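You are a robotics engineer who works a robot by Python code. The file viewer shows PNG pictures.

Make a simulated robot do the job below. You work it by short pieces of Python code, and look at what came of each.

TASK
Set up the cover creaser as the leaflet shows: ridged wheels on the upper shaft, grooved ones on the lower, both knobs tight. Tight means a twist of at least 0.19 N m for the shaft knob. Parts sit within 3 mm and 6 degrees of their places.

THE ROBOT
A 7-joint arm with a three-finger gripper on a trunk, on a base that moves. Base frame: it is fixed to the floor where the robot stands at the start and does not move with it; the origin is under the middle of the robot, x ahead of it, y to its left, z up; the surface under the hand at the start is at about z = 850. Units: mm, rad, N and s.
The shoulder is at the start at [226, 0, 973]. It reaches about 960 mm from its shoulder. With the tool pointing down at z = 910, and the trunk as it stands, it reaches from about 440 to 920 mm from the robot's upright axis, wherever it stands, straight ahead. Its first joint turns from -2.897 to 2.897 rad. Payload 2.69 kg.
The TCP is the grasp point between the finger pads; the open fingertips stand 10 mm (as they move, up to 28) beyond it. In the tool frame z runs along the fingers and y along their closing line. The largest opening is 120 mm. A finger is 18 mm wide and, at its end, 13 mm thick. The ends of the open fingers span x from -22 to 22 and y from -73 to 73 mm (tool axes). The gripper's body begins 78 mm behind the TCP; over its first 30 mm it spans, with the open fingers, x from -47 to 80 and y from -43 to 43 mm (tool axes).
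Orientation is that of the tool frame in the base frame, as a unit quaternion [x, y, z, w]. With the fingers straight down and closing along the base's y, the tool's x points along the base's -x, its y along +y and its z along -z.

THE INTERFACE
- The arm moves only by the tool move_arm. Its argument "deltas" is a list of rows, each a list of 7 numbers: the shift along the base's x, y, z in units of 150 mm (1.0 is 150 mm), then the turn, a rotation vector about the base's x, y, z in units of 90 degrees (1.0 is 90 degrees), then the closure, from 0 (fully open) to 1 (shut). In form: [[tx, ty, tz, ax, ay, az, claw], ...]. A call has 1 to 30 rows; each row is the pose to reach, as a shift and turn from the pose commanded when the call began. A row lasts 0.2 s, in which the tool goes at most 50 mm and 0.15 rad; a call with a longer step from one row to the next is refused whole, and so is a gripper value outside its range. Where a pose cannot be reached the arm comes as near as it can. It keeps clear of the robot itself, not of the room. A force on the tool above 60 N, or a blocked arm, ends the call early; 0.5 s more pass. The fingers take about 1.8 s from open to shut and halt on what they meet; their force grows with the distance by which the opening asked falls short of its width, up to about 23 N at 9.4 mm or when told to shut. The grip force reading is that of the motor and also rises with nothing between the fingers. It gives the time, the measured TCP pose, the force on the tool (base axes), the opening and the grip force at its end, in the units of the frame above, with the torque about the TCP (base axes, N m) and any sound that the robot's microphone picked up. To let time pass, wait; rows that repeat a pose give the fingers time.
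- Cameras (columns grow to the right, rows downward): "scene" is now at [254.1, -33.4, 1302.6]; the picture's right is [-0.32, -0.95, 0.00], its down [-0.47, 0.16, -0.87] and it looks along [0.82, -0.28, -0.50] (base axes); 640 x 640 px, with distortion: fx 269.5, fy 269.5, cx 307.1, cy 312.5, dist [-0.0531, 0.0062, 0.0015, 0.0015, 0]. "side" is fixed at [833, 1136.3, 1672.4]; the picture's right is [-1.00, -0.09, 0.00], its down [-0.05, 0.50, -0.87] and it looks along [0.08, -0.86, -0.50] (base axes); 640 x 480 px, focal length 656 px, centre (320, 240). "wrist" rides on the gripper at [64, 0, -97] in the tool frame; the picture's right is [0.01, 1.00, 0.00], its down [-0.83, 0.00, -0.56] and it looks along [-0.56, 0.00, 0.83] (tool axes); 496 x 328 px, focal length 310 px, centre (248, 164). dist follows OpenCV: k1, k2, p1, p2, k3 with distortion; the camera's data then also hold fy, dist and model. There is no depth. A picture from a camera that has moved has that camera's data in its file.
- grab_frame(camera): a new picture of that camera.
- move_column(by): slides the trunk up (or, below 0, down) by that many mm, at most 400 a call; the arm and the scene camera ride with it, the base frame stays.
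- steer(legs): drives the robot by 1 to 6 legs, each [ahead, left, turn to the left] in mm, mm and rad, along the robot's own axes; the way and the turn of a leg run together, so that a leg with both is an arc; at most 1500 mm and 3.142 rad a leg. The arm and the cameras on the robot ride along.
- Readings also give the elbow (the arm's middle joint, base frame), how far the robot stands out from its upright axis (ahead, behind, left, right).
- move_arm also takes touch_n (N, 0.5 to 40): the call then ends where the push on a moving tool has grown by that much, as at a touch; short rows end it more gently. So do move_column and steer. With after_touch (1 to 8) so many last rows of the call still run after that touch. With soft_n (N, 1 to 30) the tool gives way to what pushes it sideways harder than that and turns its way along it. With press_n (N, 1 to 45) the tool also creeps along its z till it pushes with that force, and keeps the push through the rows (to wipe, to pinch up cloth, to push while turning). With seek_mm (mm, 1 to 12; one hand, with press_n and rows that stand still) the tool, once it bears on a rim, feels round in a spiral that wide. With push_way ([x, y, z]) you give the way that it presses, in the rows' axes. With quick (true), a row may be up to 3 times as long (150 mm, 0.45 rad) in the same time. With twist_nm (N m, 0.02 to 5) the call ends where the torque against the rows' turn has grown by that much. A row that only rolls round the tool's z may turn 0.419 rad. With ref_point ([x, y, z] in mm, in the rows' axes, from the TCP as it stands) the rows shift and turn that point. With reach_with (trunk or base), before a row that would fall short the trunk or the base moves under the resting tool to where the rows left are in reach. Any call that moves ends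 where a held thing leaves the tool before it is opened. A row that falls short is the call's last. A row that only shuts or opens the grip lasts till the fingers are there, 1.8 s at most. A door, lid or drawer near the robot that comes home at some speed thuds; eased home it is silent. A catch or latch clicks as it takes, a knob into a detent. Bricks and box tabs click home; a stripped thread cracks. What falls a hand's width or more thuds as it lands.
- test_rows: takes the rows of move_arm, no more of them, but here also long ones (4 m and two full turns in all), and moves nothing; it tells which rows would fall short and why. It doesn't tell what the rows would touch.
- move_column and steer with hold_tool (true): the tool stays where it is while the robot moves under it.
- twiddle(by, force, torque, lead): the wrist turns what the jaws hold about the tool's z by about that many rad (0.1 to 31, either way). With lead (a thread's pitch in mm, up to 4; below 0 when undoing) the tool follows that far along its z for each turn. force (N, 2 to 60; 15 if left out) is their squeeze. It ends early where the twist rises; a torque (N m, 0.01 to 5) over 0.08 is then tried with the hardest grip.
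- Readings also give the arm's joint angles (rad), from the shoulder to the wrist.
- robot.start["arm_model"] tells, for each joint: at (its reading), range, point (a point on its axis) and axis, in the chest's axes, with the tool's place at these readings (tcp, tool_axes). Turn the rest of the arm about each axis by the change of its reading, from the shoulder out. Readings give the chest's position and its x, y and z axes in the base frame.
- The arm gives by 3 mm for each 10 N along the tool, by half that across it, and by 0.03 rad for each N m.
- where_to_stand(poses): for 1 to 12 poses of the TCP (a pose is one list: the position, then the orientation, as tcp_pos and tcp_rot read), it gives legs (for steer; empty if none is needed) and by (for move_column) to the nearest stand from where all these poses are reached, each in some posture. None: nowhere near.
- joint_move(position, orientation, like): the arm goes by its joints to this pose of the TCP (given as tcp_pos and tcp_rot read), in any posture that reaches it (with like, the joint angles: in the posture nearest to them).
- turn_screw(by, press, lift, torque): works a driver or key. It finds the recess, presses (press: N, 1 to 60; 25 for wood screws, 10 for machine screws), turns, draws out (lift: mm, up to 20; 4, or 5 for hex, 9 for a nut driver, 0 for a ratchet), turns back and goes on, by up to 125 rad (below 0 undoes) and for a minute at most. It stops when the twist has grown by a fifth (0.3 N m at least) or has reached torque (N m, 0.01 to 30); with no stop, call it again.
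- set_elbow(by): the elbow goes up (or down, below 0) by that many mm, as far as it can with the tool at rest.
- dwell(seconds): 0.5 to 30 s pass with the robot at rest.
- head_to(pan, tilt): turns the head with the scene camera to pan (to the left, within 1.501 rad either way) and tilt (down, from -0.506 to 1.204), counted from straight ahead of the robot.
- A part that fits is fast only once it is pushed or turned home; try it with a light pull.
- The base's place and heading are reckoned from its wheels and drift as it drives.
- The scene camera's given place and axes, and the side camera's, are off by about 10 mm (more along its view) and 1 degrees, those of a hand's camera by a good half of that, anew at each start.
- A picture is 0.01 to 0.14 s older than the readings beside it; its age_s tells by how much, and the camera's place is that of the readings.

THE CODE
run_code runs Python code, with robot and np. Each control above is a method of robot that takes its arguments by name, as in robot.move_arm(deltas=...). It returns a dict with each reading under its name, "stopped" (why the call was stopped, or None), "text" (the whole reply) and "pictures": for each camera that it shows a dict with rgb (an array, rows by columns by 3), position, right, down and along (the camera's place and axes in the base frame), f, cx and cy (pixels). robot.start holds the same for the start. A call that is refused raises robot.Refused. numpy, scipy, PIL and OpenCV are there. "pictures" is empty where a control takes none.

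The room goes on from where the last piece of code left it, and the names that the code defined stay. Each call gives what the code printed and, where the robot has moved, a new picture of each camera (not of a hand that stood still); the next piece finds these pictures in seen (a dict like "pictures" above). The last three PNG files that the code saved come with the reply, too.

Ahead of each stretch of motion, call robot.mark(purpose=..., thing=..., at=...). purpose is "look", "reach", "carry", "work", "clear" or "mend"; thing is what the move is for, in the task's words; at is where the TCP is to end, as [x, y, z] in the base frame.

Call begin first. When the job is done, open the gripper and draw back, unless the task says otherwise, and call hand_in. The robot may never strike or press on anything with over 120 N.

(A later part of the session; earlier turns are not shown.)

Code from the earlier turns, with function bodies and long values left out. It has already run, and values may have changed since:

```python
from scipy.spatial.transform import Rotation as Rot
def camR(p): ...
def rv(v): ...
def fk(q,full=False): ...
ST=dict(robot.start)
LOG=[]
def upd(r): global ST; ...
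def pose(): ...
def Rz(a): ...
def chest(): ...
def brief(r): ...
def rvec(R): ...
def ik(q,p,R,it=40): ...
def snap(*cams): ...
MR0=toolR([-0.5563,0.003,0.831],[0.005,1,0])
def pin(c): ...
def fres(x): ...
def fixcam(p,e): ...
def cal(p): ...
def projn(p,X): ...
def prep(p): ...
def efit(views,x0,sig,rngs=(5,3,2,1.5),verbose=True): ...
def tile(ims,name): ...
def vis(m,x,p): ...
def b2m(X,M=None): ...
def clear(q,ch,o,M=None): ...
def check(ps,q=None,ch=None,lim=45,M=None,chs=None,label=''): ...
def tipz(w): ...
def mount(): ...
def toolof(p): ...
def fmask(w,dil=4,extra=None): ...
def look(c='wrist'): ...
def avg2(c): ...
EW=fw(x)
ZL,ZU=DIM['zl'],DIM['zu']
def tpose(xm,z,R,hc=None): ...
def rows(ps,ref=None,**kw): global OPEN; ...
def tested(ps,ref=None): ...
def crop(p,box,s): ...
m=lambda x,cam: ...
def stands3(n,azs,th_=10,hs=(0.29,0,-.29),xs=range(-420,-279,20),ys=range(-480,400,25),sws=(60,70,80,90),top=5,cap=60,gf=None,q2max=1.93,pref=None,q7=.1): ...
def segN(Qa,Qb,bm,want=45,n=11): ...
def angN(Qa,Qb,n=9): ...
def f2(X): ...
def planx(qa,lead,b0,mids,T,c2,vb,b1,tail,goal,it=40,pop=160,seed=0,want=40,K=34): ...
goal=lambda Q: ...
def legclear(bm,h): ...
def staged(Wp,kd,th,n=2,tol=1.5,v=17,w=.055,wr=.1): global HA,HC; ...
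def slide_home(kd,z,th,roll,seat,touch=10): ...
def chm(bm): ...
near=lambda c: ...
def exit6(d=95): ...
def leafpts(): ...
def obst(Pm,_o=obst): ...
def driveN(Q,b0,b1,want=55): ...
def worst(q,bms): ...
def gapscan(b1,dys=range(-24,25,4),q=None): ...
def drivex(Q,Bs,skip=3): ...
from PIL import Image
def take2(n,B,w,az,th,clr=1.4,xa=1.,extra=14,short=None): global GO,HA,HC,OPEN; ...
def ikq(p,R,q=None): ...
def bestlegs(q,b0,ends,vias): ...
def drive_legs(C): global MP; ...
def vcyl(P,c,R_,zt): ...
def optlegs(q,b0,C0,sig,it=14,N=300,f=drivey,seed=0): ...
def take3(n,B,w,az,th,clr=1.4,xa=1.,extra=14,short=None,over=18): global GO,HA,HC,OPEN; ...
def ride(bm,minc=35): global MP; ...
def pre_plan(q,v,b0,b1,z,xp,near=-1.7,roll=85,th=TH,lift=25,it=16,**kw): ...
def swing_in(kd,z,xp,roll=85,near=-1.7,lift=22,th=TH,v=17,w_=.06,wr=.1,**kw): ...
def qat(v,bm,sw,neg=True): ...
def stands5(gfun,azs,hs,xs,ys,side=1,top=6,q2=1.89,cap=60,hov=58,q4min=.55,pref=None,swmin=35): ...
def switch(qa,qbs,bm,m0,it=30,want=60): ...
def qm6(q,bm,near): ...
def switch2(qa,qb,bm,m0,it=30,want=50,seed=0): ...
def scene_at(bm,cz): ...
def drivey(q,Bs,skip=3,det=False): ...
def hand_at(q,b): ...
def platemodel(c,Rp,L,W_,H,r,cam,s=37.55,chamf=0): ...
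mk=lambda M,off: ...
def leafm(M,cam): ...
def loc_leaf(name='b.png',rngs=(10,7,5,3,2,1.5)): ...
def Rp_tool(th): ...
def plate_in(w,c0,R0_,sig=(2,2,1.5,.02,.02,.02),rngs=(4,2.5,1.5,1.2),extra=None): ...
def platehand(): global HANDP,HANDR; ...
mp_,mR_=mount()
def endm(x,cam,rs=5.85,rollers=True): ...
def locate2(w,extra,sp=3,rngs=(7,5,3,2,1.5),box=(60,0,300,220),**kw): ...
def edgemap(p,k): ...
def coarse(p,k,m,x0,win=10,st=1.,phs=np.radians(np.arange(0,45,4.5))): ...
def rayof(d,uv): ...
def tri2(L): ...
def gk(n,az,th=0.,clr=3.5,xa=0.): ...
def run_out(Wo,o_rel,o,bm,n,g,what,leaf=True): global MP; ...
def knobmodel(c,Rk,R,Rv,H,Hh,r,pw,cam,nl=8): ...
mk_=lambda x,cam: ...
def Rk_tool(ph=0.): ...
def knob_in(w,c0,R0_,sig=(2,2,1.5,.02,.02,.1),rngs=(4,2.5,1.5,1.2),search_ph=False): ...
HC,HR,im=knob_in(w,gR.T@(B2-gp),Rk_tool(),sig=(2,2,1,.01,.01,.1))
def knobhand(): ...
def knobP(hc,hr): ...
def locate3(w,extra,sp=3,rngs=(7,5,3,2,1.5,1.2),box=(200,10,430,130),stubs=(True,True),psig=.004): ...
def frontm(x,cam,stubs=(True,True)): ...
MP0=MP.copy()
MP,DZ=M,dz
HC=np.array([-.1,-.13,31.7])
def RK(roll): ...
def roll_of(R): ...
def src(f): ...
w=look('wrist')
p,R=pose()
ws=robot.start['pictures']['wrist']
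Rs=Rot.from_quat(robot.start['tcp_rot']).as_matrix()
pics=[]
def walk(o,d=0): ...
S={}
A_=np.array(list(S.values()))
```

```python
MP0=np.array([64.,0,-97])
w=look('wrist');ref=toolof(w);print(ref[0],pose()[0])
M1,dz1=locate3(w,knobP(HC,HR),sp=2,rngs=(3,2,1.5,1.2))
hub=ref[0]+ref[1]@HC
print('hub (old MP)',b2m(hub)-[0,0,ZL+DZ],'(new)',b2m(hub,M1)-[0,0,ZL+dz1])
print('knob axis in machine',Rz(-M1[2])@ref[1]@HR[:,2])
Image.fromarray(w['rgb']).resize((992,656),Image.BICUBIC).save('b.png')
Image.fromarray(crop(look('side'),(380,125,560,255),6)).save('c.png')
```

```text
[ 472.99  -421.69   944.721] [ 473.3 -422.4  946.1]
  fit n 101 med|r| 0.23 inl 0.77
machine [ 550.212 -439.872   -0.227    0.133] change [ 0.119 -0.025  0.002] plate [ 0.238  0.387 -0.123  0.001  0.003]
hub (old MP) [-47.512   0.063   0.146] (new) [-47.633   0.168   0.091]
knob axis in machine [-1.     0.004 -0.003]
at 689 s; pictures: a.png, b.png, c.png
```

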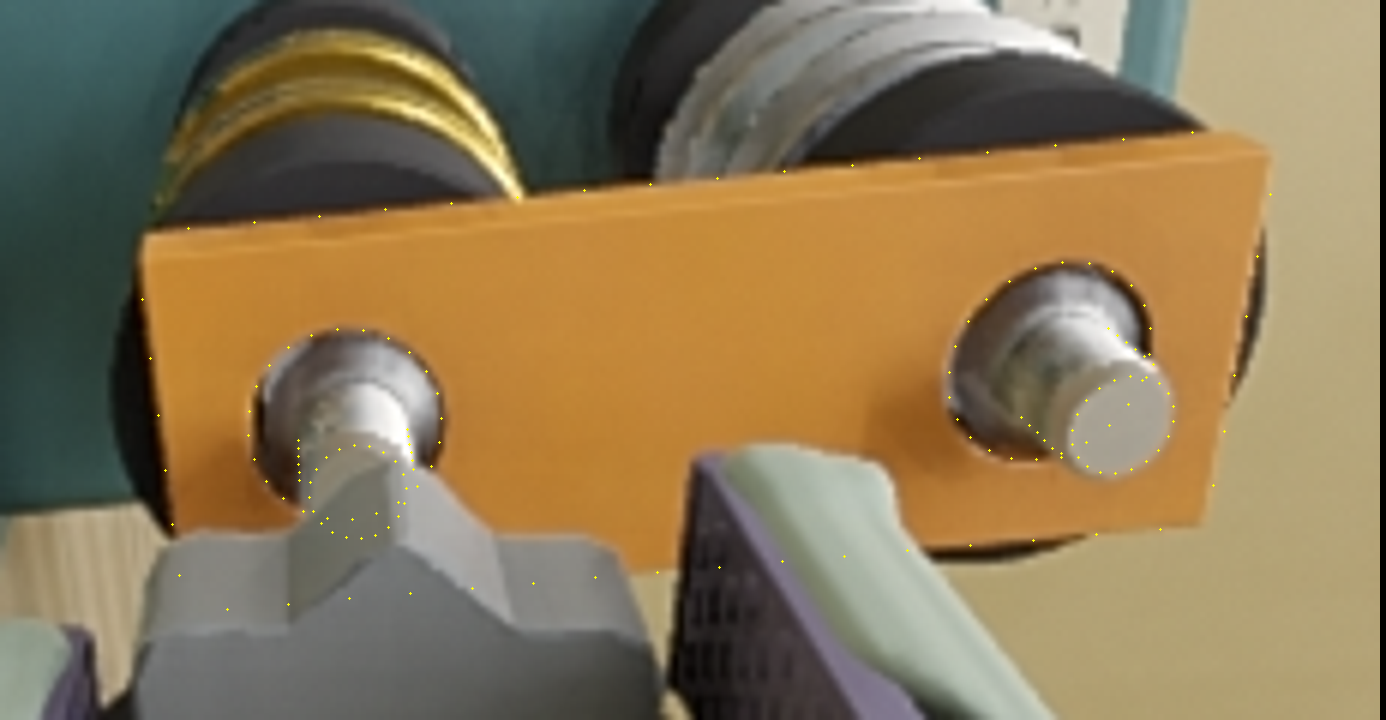

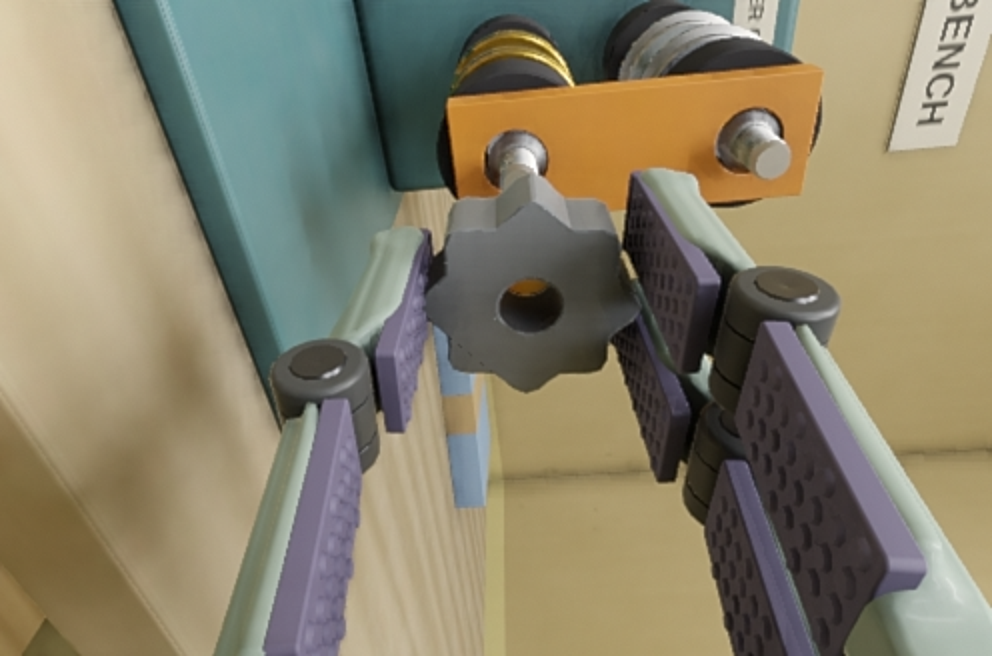

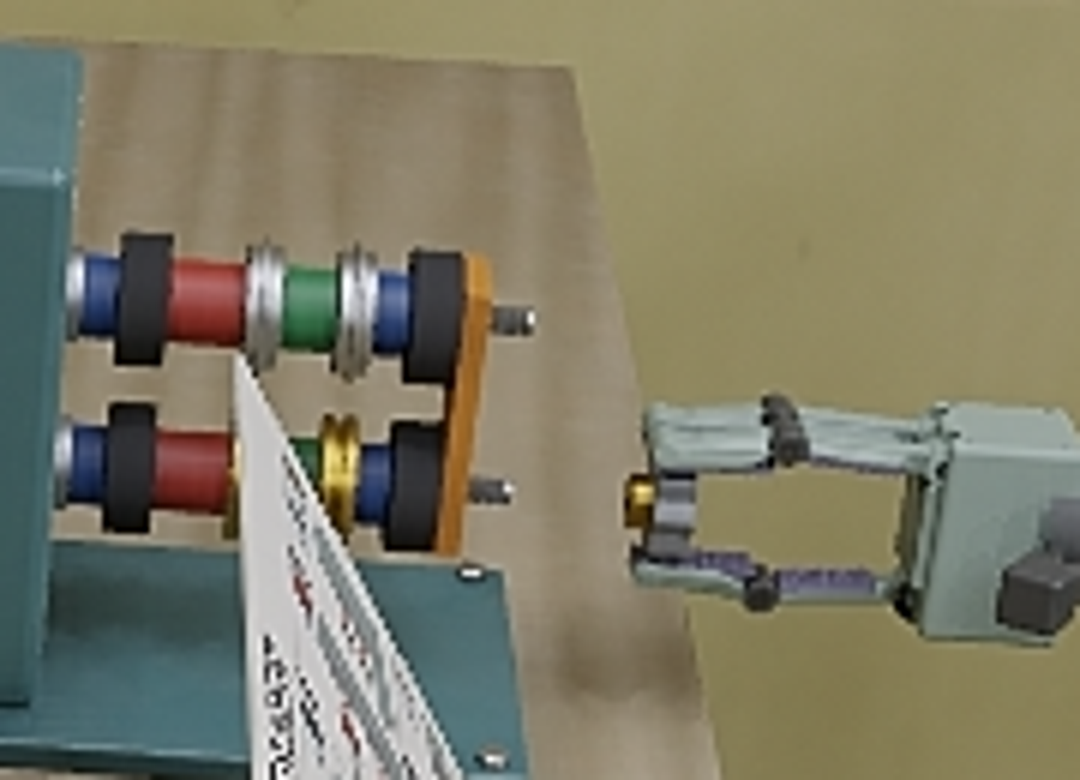

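```python
MP=(MP+M1)/2;DZ=(DZ+dz1)/2
R_=RK(roll_of(ref[1]))
def hubm(ref=None):
    p,R=ref if ref is not None else pose();return b2m(p+R@HC)
print('angle to ideal',np.degrees(np.linalg.norm(rvec(R_@ref[1].T))))
# keep the knob axis on the shaft axis
ax=ref[1]@HR[:,2]*-1;a=Rz(MP[2])@[1,0,0];Rt=rv(np.cross(ax,a))@ref[1]
xs=np.r_[np.linspace(-44,-8,8),np.arange(-5,9.1,2.)]
ps=[(tpose(x,ZL,Rt),Rt,0) for x in xs]
tested(ps,ref);check(ps)
robot.mark(purpose='carry',thing='shaft knob onto the lower shaft',at=[float(v) for v in tpose(0,ZL,Rt)])
r=rows(ps,ref,touch_n=3)
w=look('wrist');ref=toolof(w);print('hub',hubm(ref)-[0,0,ZL+DZ],hubm()-[0,0,ZL+DZ])
Image.fromarray(crop(look('side'),(380,125,560,255),6)).save('c.png')
```

```text
angle to ideal 0.18218930251792012
 n 16 err 0.0 q [-0.67  1.75  1.82  2.04 -0.02 -1.46 -0.21] margin [2.17 0.41 0.74 0.37 2.84 0.4  2.79] maxstep 0.02 elbow [ 304.  -35. 1051.] {('shaftL', 'knuckle'): (28, 15)}
stop: stopped in row 16: the force on the tool changed by as much as was asked; the commanded pose now lies on the row's line, as far along as the tool got | t 693.2 tcp [528.6, -435.1, 944.5] F [-0.7, -3.0, 0.5] T [-0.05, 0.01, -0.06] w 43.0 ff 23.1
   q [-0.679, 1.749, 1.817, 2.039, -0.019, -1.454, -0.213] elbow [305.9, -33.8, 1048.8] base [-256.5, -40.3, -0.352] chest z 993.9
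    ["joints allow a turn about the tool's z of: [3.665, -4.189]", 'stops so far: 1', "stopped in row 16: the force on the tool changed by as much as was asked; the commanded pose now lies on the row's line, as far along as the tool got"]
hub [10.34 -2.68  0.84] [ 9.63 -0.57 -0.14]
at 693 s; pictures: scene, wrist, side, c.png
```

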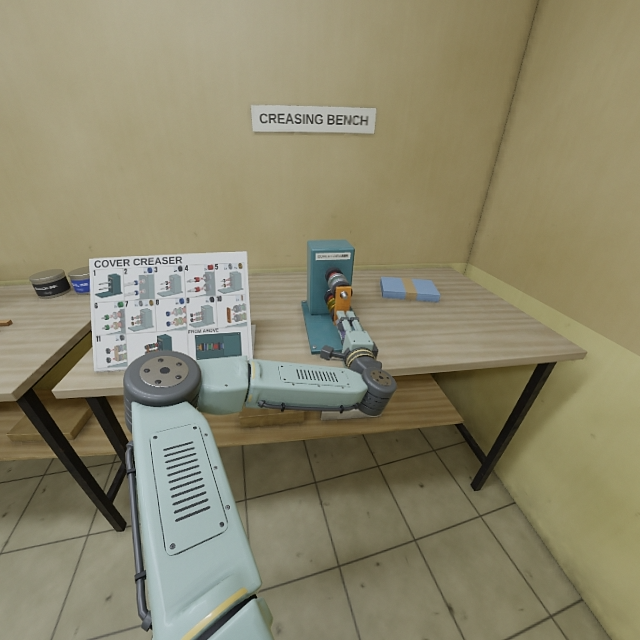

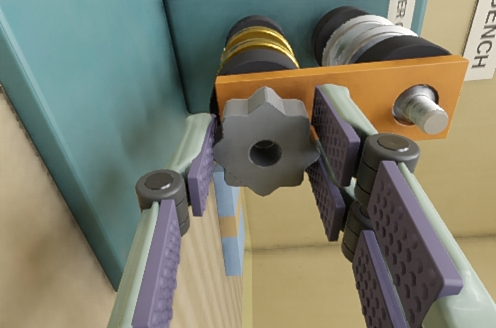

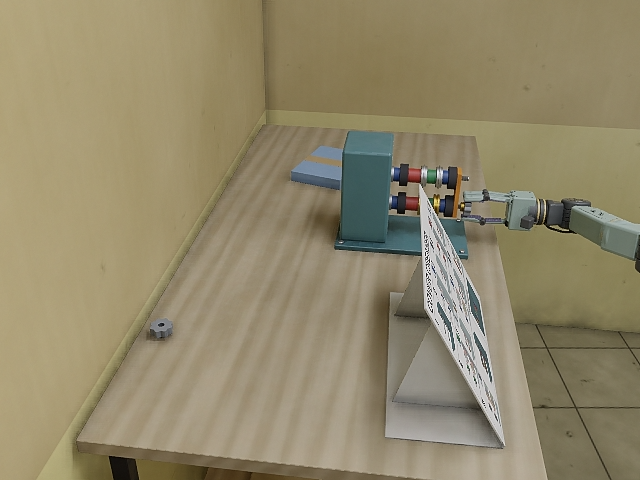

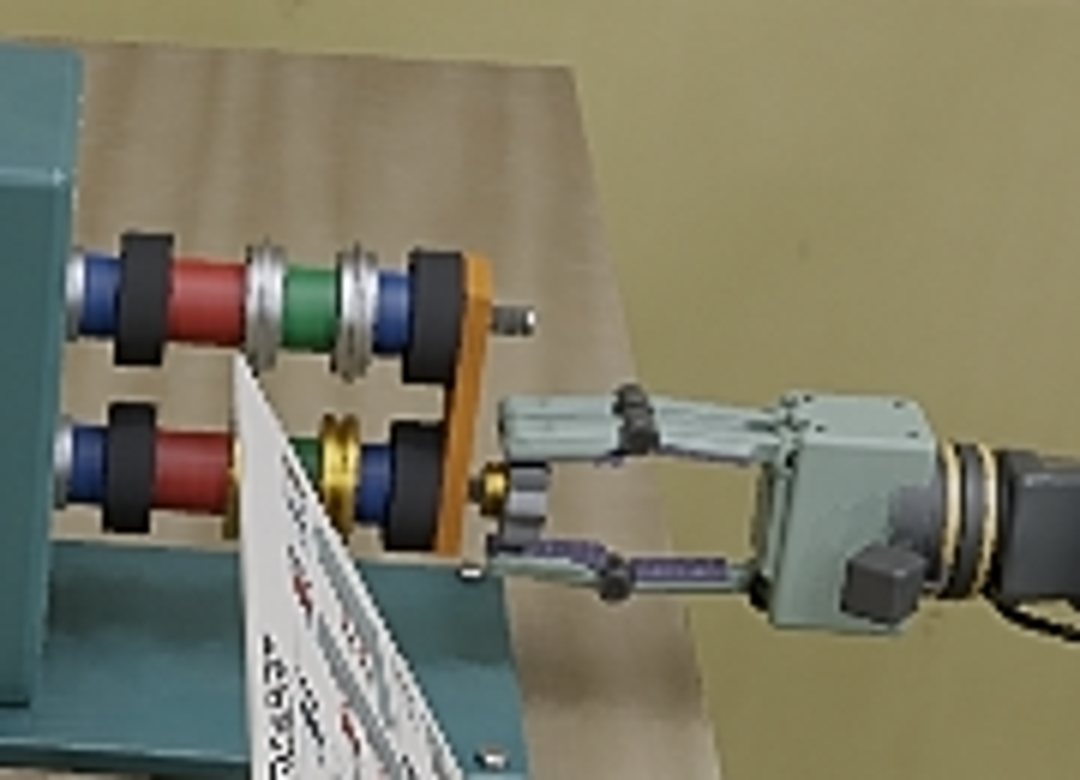

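```python
w=look('wrist');ref=toolof(w)
M1,dz1=locate3(w,knobP(HC,HR),sp=2,rngs=(5,3,2,1.5,1.2),stubs=(False,True),box=(200,10,490,200))
print('hub by picture',b2m(ref[0]+ref[1]@HC,M1)-[0,0,ZL+dz1],'axis',Rz(-M1[2])@ref[1]@HR[:,2])
print(ST['ft_force'],ST['ft_torque'])
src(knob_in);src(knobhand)
```

```text
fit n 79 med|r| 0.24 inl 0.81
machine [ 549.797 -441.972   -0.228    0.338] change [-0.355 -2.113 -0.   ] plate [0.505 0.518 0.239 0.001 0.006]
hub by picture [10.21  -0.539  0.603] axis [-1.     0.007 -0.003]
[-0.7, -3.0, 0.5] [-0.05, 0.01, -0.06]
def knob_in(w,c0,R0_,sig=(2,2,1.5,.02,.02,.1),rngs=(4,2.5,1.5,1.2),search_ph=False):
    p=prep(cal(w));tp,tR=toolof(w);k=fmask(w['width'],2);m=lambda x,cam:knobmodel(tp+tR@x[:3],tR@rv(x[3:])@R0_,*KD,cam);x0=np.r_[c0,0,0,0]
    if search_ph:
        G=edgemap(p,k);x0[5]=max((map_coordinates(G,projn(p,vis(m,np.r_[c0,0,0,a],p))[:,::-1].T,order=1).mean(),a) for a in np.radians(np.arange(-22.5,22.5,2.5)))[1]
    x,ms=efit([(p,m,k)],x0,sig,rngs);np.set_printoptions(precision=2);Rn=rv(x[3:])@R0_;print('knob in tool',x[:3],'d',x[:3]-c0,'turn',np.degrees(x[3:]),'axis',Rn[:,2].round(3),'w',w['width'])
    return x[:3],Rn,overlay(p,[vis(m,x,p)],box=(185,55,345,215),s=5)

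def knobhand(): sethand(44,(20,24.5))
at 693 s; pictures: a.png
```

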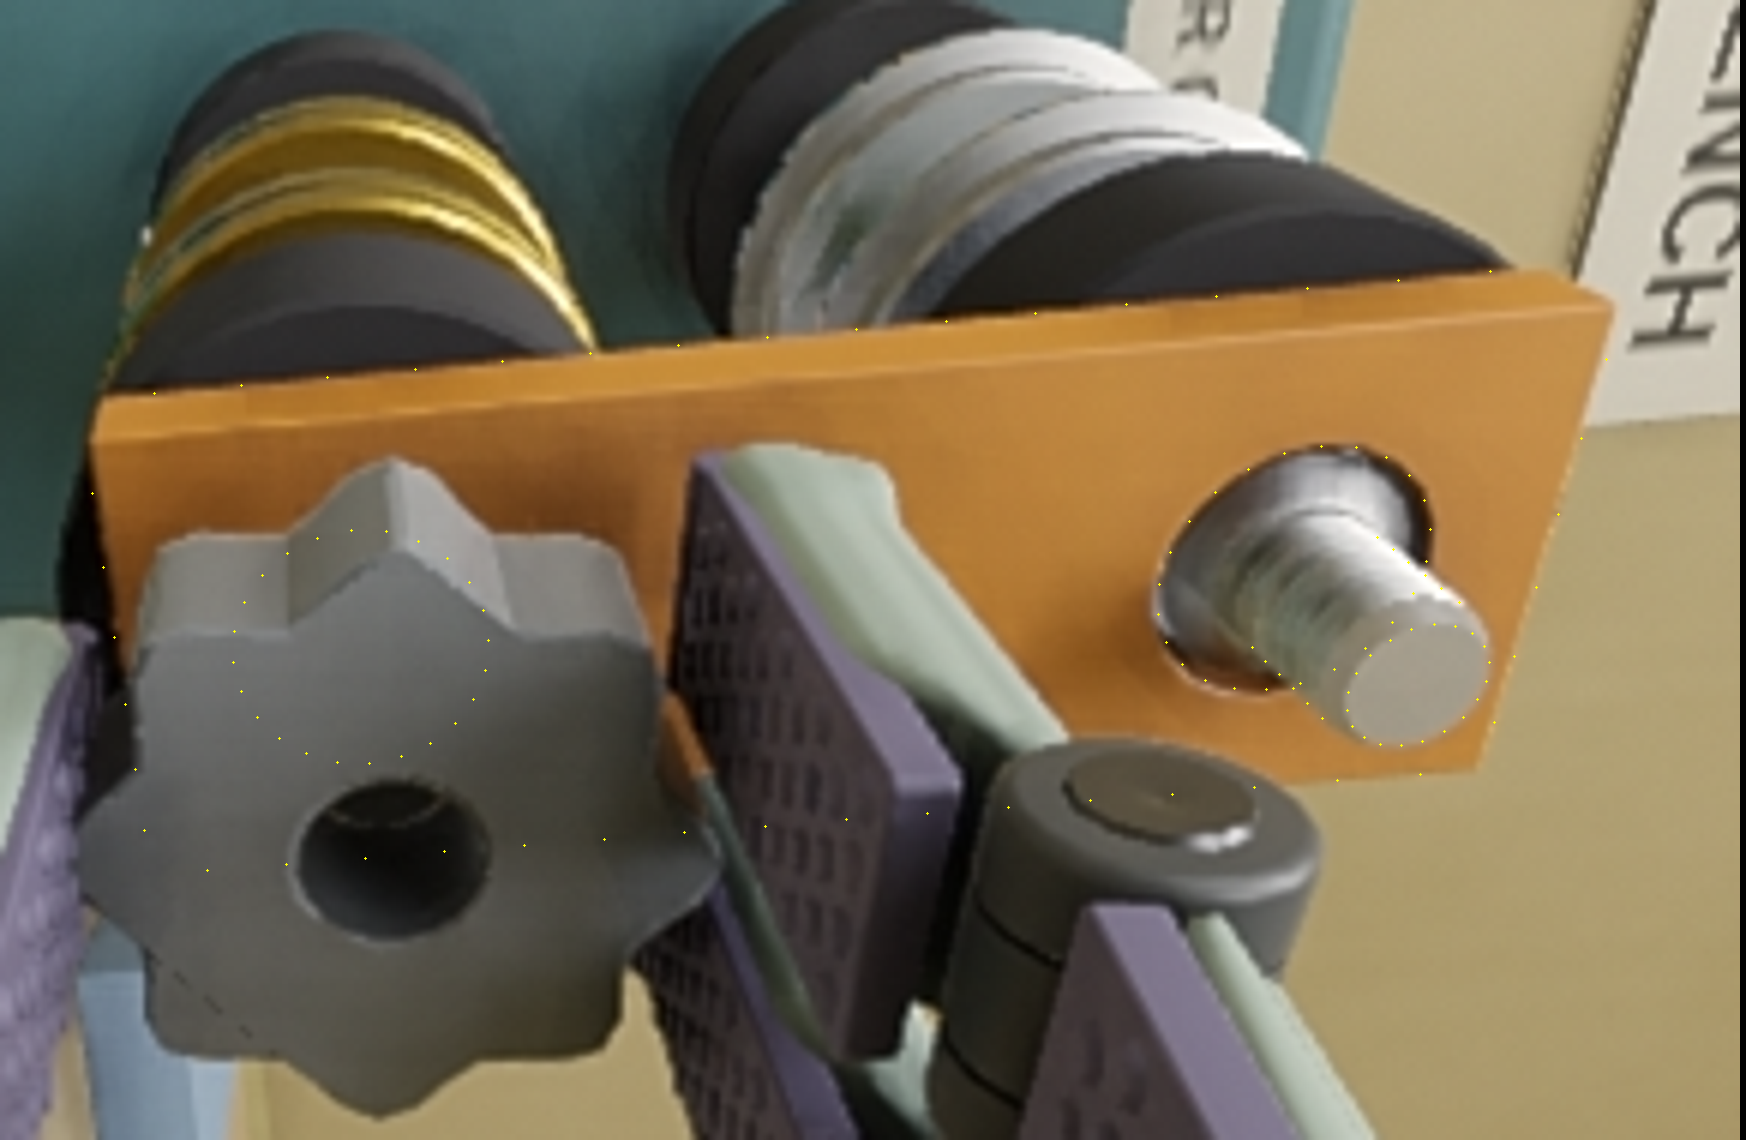

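```python
print([ (l['time'],l['ft_force']) for l in LOG[-4:]])
a=Rz(MP[2])@[1,0,0];b_=Rz(MP[2])@[0,1,0]
dl=[[*map(float,(a*d+b_*-.4)/150),0,0,0,1.] for d in (1,2.5,4,5.5,7,8.5)]
r=upd(robot.move_arm(deltas=dl,touch_n=5));brief(r)
print('hub',hubm()-[0,0,ZL+DZ])
w=look('wrist');ref=toolof(w)
M1,dz1=locate3(w,knobP(HC,HR),sp=2,rngs=(5,3,2,1.5,1.2),stubs=(False,True),box=(200,10,490,200))
print('hub by picture',b2m(ref[0]+ref[1]@HC,M1)-[0,0,ZL+dz1],'axis',Rz(-M1[2])@ref[1]@HR[:,2])
Image.fromarray(crop(look('side'),(430,160,510,235),12)).save('c.png')
```

```text
[(676.9, [0.0, -0.2, -0.4]), (684.2, [-1.2, -0.3, -0.1]), (688.8, [-0.8, -0.5, -0.2]), (693.2, [-0.7, -3.0, 0.5])]
stop: stopped in row 4: the force on the tool changed by as much as was asked; the commanded pose now lies on the row's line, as far along as the tool got | t 694.4 tcp [528.6, -435.1, 944.5] F [-0.1, -0.5, -0.4] T [-0.02, -0.01, -0.05] w 43.0 ff 22.9
   q [-0.679, 1.747, 1.815, 2.039, -0.019, -1.456, -0.211] elbow [301.3, -35.5, 1050.4] base [-256.4, -40.3, -0.352] chest z 993.9
    ["joints allow a turn about the tool's z of: [3.665, -4.189]", 'stops so far: 1', "stopped in row 4: the force on the tool changed by as much as was asked; the commanded pose now lies on the row's line, as far along as the tool got"]
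hub [ 9.63 -0.48 -0.11]
  fit n 79 med|r| 0.23 inl 0.82
machine [ 549.738 -441.931   -0.228    0.291] change [-0.415 -2.072 -0.   ] plate [0.474 0.534 0.255 0.001 0.006]
hub by picture [10.261 -0.565  0.621] axis [-1.     0.006 -0.003]
at 694 s; pictures: scene, wrist, side, a.png, c.png
```

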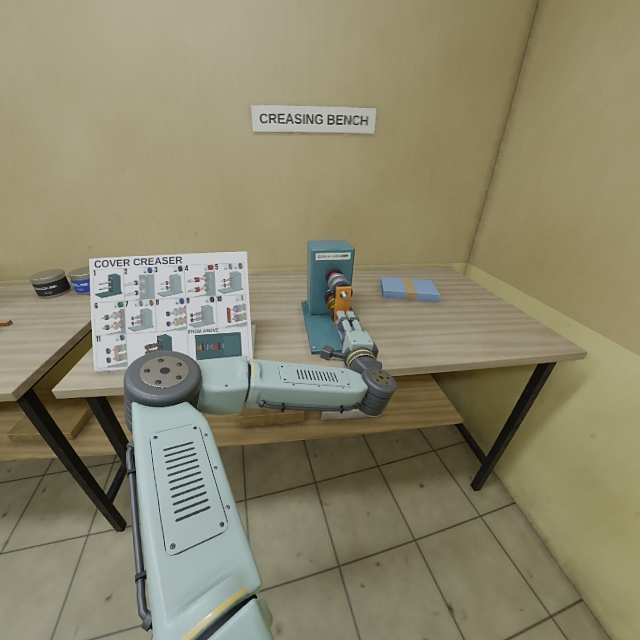

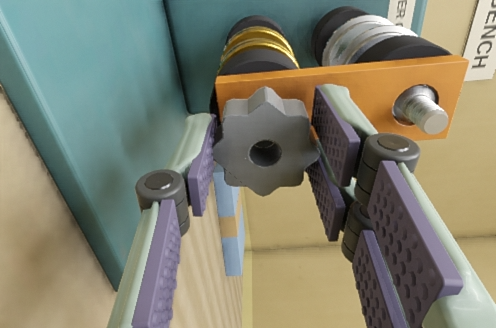

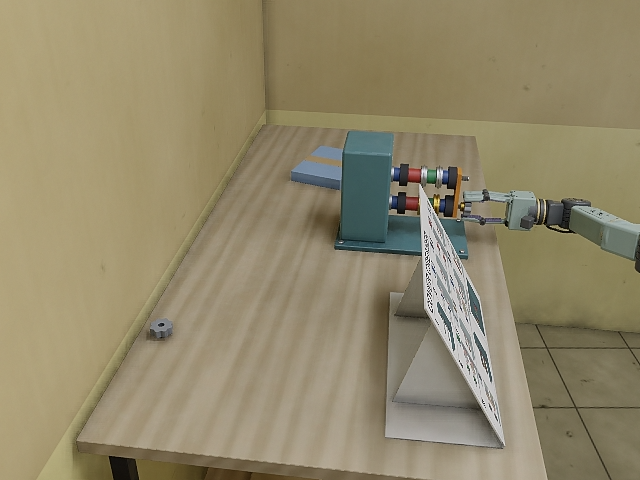

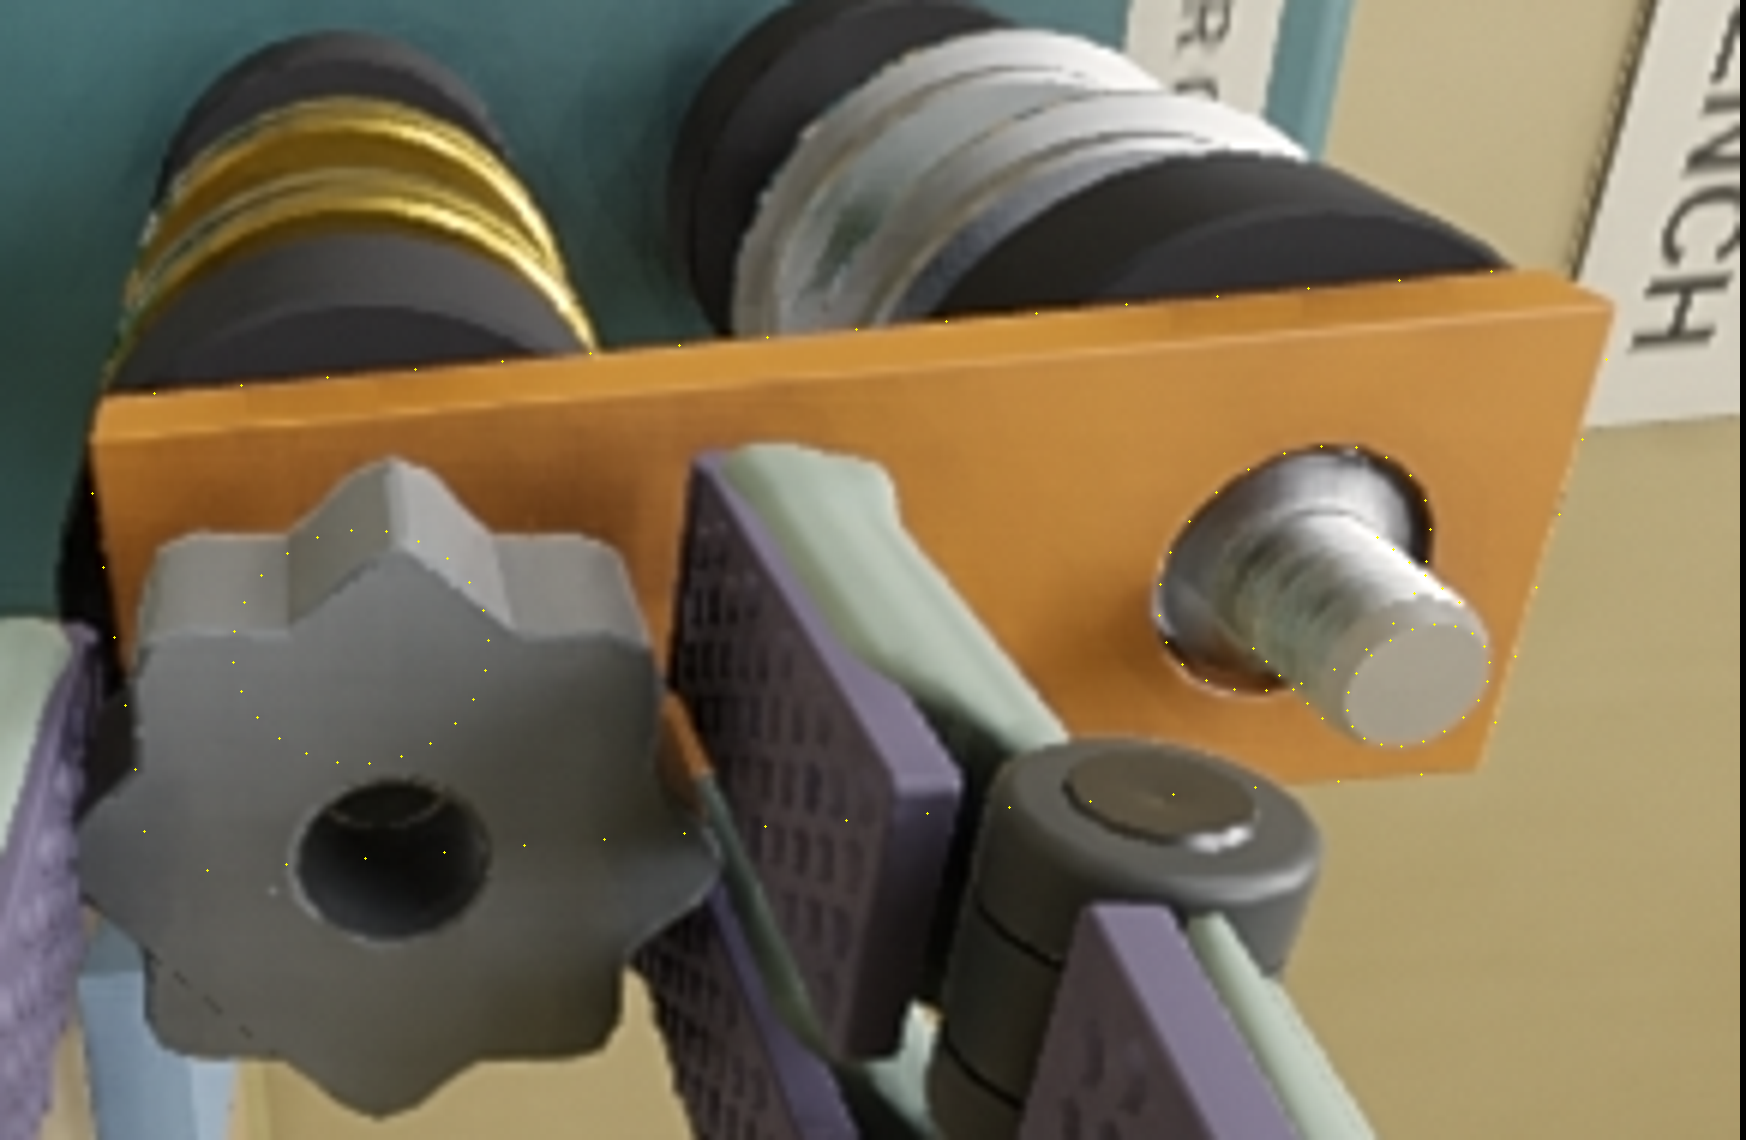

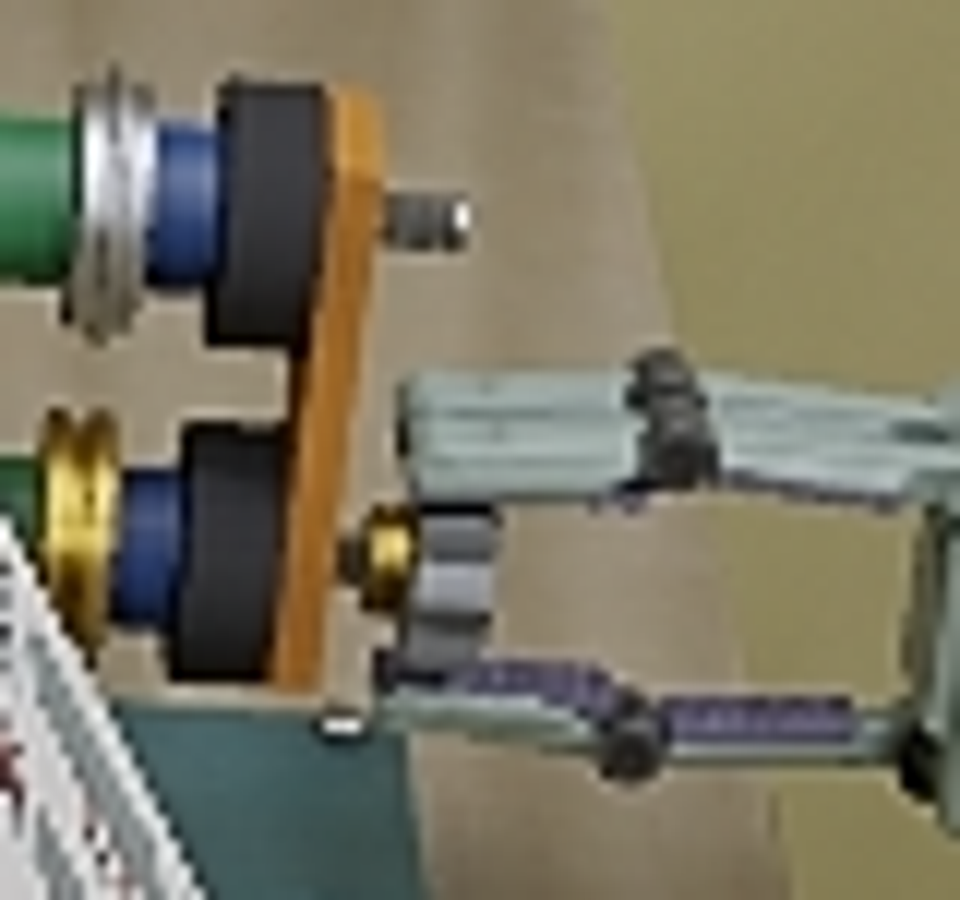

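```python
def rollrows(angs,adv=0.,o=0,axis=None):
    a=pose()[1][:,2] if axis is None else axis
    return [[*map(float,a*adv*t/(2*np.pi)/150),*map(float,a*t/(np.pi/2)),float(1-o/120)] for t in angs]
angs=np.cumsum([.1,.2]+[.29]*9+[.15,.04])
print(angs[-1])
dl=rollrows(angs);t=robot.test_rows(deltas=dl)['text'];print(t)
if t.startswith('every'):
    robot.mark(purpose='work',thing='lower shaft knob',at=[float(v) for v in pose()[0]])
    h0=hubm()
    r=upd(robot.move_arm(deltas=dl,press_n=4,twist_nm=.2));brief(r)
    print('hub',hubm()-[0,0,ZL+DZ],'advance',hubm()-h0,'roll',np.degrees(roll_of(pose()[1])))
    Image.fromarray(crop(look('side'),(430,160,510,235),12)).save('c.png')
```

```text
3.1
every row is in reach
stop: None | t 697.3 tcp [529.5, -436.6, 944.6] F [-4.7, -1.3, -3.1] T [-0.05, -0.01, 0.05] w 43.0 ff 22.5
   q [-0.457, 2.18, 2.208, 2.035, -0.243, -1.391, 2.405] elbow [264.0, -111.6, 1182.1] base [-256.5, -40.3, -0.352] chest z 993.9
    ["joints allow a turn about the tool's z of: [0.524, -6.283]", 'stops so far: 1']
hub [10.84 -1.58  0.39] advance [ 1.22 -1.11  0.5 ] roll 92.60886922325209
at 697 s; pictures: scene, wrist, side, c.png
```

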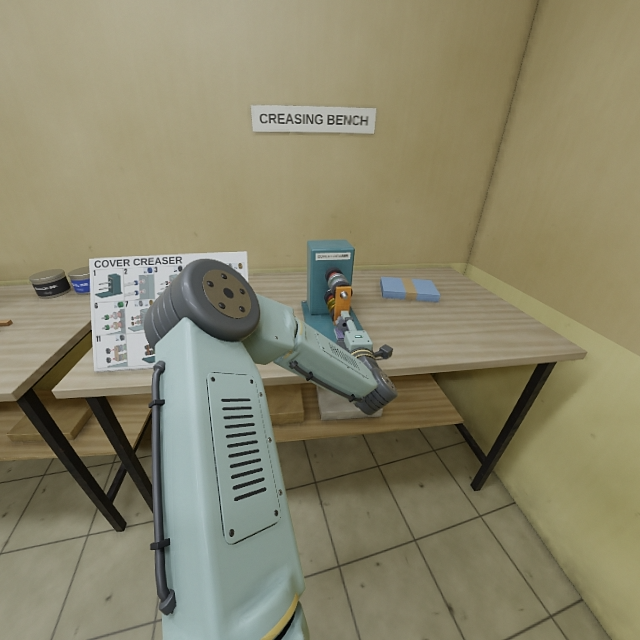

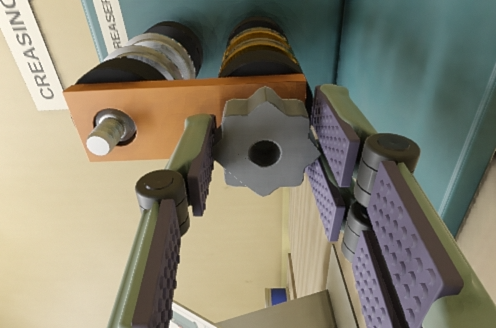

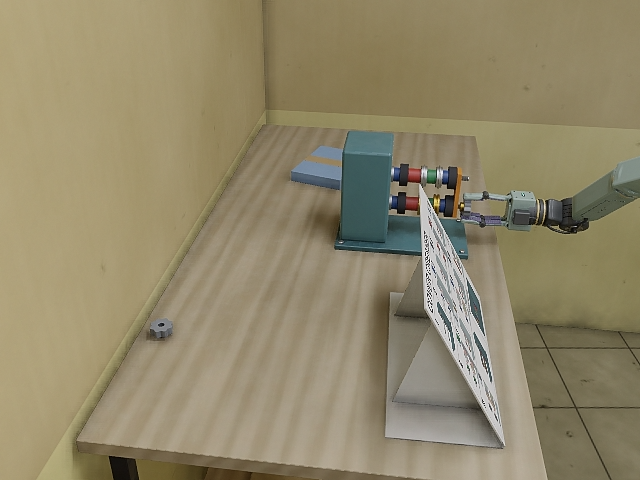

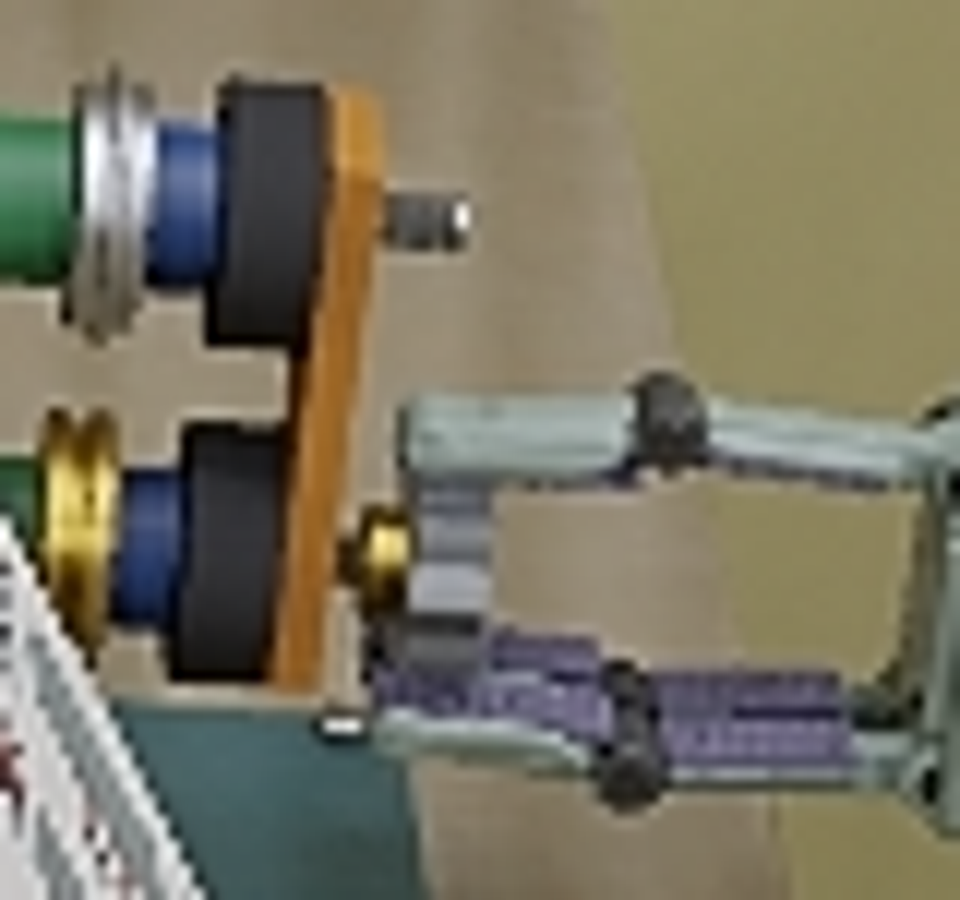

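```python
h0=hubm()
dl=[[*map(float,(-a*d+np.array([0,0,-.3]))/150),0,0,0,1.] for d in (1.2,2.4,2.8,2.8,2.8)]
r=upd(robot.move_arm(deltas=dl));brief(r)
print('moved',hubm()-h0)
```

```text
stop: None | t 698.3 tcp [529.5, -436.6, 944.6] F [1.2, -2.1, -0.7] T [0.05, 0.03, 0.02] w 43.0 ff 22.6
   q [-0.524, 2.098, 2.11, 2.035, -0.195, -1.414, 2.505] elbow [278.8, -92.9, 1159.1] base [-256.5, -40.3, -0.352] chest z 993.4
    ['mean force: [1.66, -1.9, -0.74]', "joints allow a turn about the tool's z of: [0.524, -6.283]", 'stops so far: 1']
moved [-0.    0.01  0.06]
at 698 s; pictures: scene, wrist, side
```

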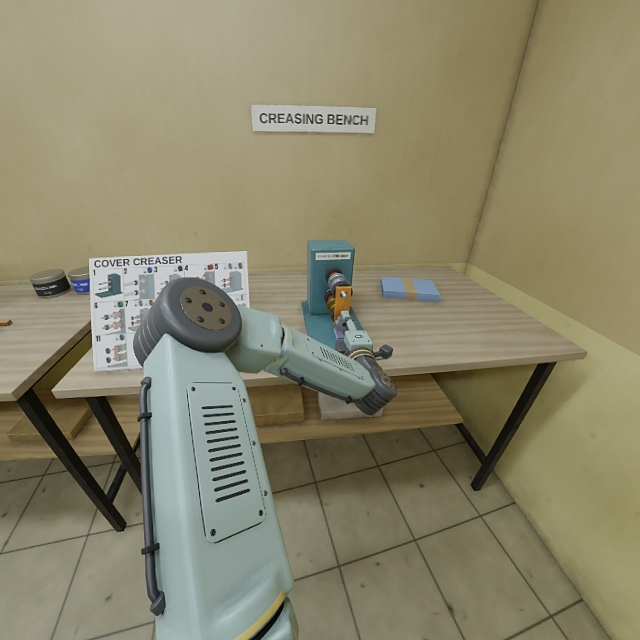

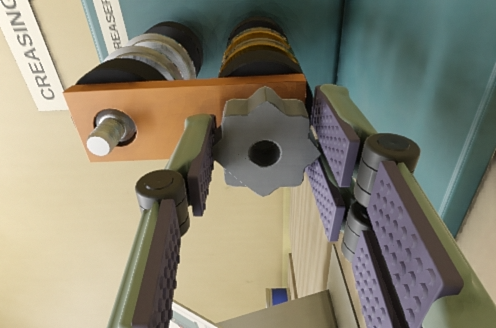

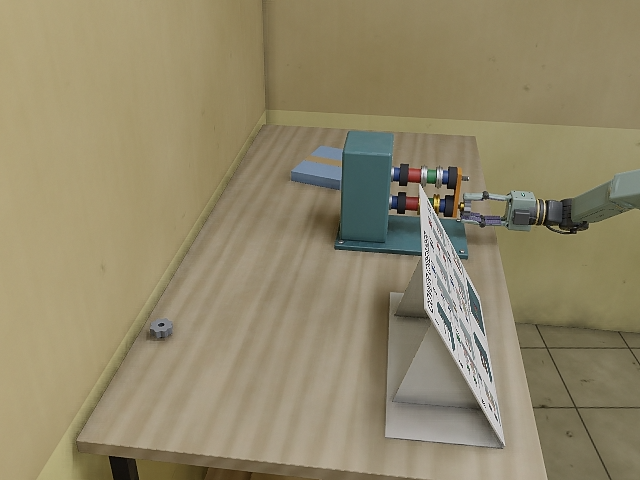

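```python
h0=hubm()
robot.mark(purpose='work',thing='lower shaft knob',at=[float(v) for v in pose()[0]+a*7.5])
r=upd(robot.twiddle(by=12.6,force=15,torque=.27,lead=1.75));brief(r);OPEN=r['width']
print('hub',hubm()-[0,0,ZL+DZ],'advance',hubm()-h0,'roll',np.degrees(roll_of(pose()[1])))
Image.fromarray(crop(look('side'),(430,160,510,235),12)).save('c.png')
```

```text
stop: None | t 745.2 tcp [533.2, -435.7, 945.2] F [-0.1, -1.0, 0.7] T [0.0, -0.02, -0.04] w 64.2 ff 0.1
   q [-0.634, 1.899, 1.922, 2.025, -0.105, -1.422, 2.779] elbow [297.8, -50.5, 1098.7] base [-256.5, -40.3, -0.352] chest z 993.9
    ['mean force: [0.35, -0.17, 0.34]', 'stops so far: 1', 'fingers rolled: 12.601', 'strokes: 5']
hub [14.25  0.04  0.54] advance [3.4  1.62 0.09] roll 95.10877571833343
at 745 s; pictures: scene, wrist, side, c.png
```

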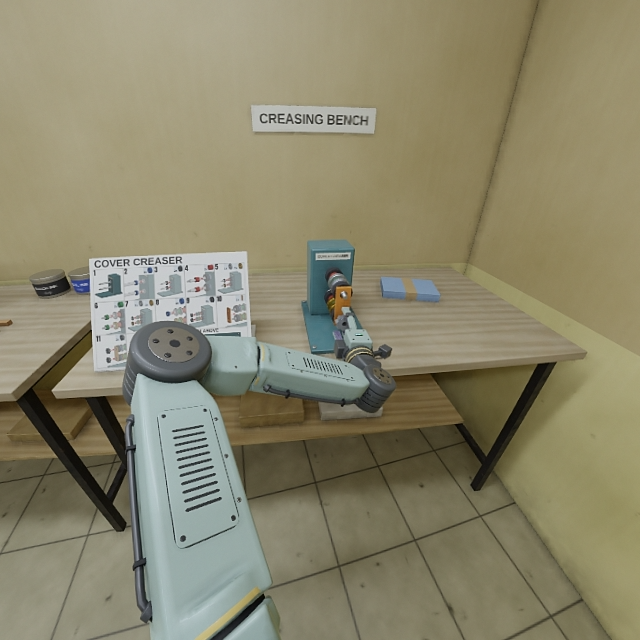

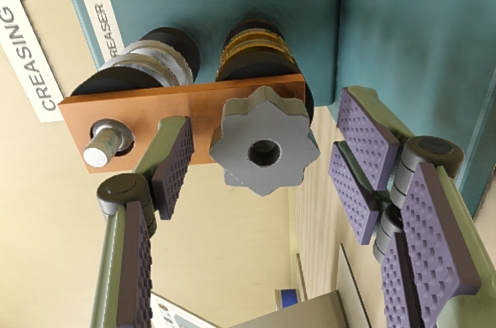

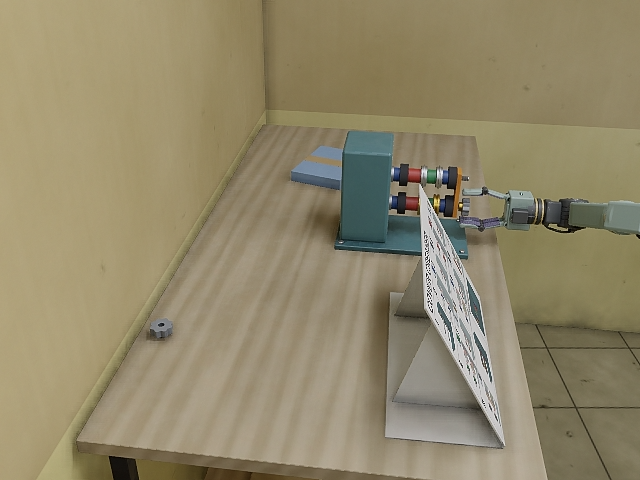

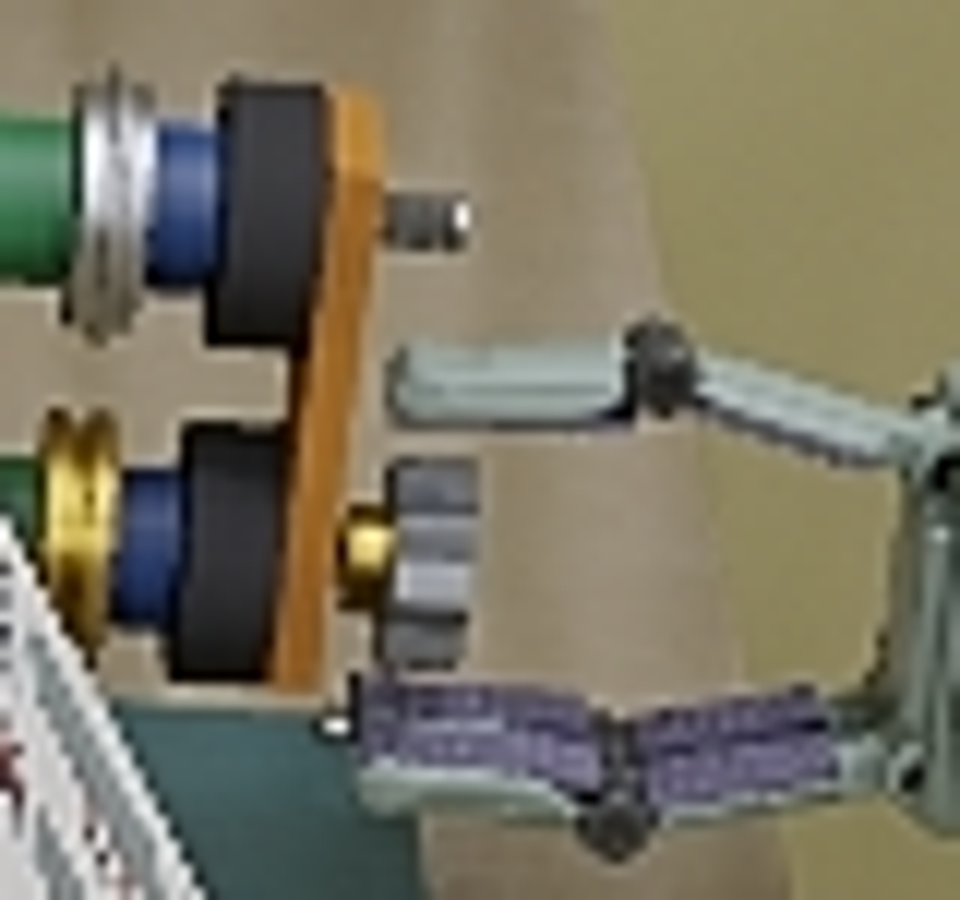

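```python
w=look('wrist')
c_,Rn_,im=knob_in(w,HC,HR);tile([im],'a.png')
h0=hubm()
r=upd(robot.twiddle(by=22,force=15,torque=.27,lead=1.75));brief(r);OPEN=r['width']
print('hub',hubm()-[0,0,ZL+DZ],'advance',hubm()-h0,'roll',np.degrees(roll_of(pose()[1])))
Image.fromarray(crop(look('side'),(430,160,510,235),12)).save('c.png')
```

```text
fit n 81 med|r| 0.19 inl 0.91
knob in tool [ 0.74 -0.26 31.29] d [ 0.84 -0.13 -0.41] turn [-0.27  1.38 -0.22] axis [-0.02 -0.01 -1.  ] w 64.2
stop: the twist at the wrist rose to the torque asked for | t 789.2 tcp [536.1, -437.2, 945.4] F [0.5, -0.6, 0.3] T [-0.02, -0.01, -0.04] w 64.2 ff 0.1
   q [-0.714, 1.426, 1.6, 2.014, 0.124, -1.429, 2.222] elbow [303.6, -24.1, 942.8] base [-256.5, -40.3, -0.352] chest z 993.9
    ['mean force: [0.17, 0.14, 0.22]', 'stops so far: 1', 'fingers rolled: 8.796', 'strokes: 5', 'stopped: the twist at the wrist rose to the torque asked for']
hub [17.41 -0.39  0.47] advance [ 3.16 -0.43 -0.07] roll 35.03590498304372
at 789 s; pictures: scene, wrist, side, a.png, c.png
```

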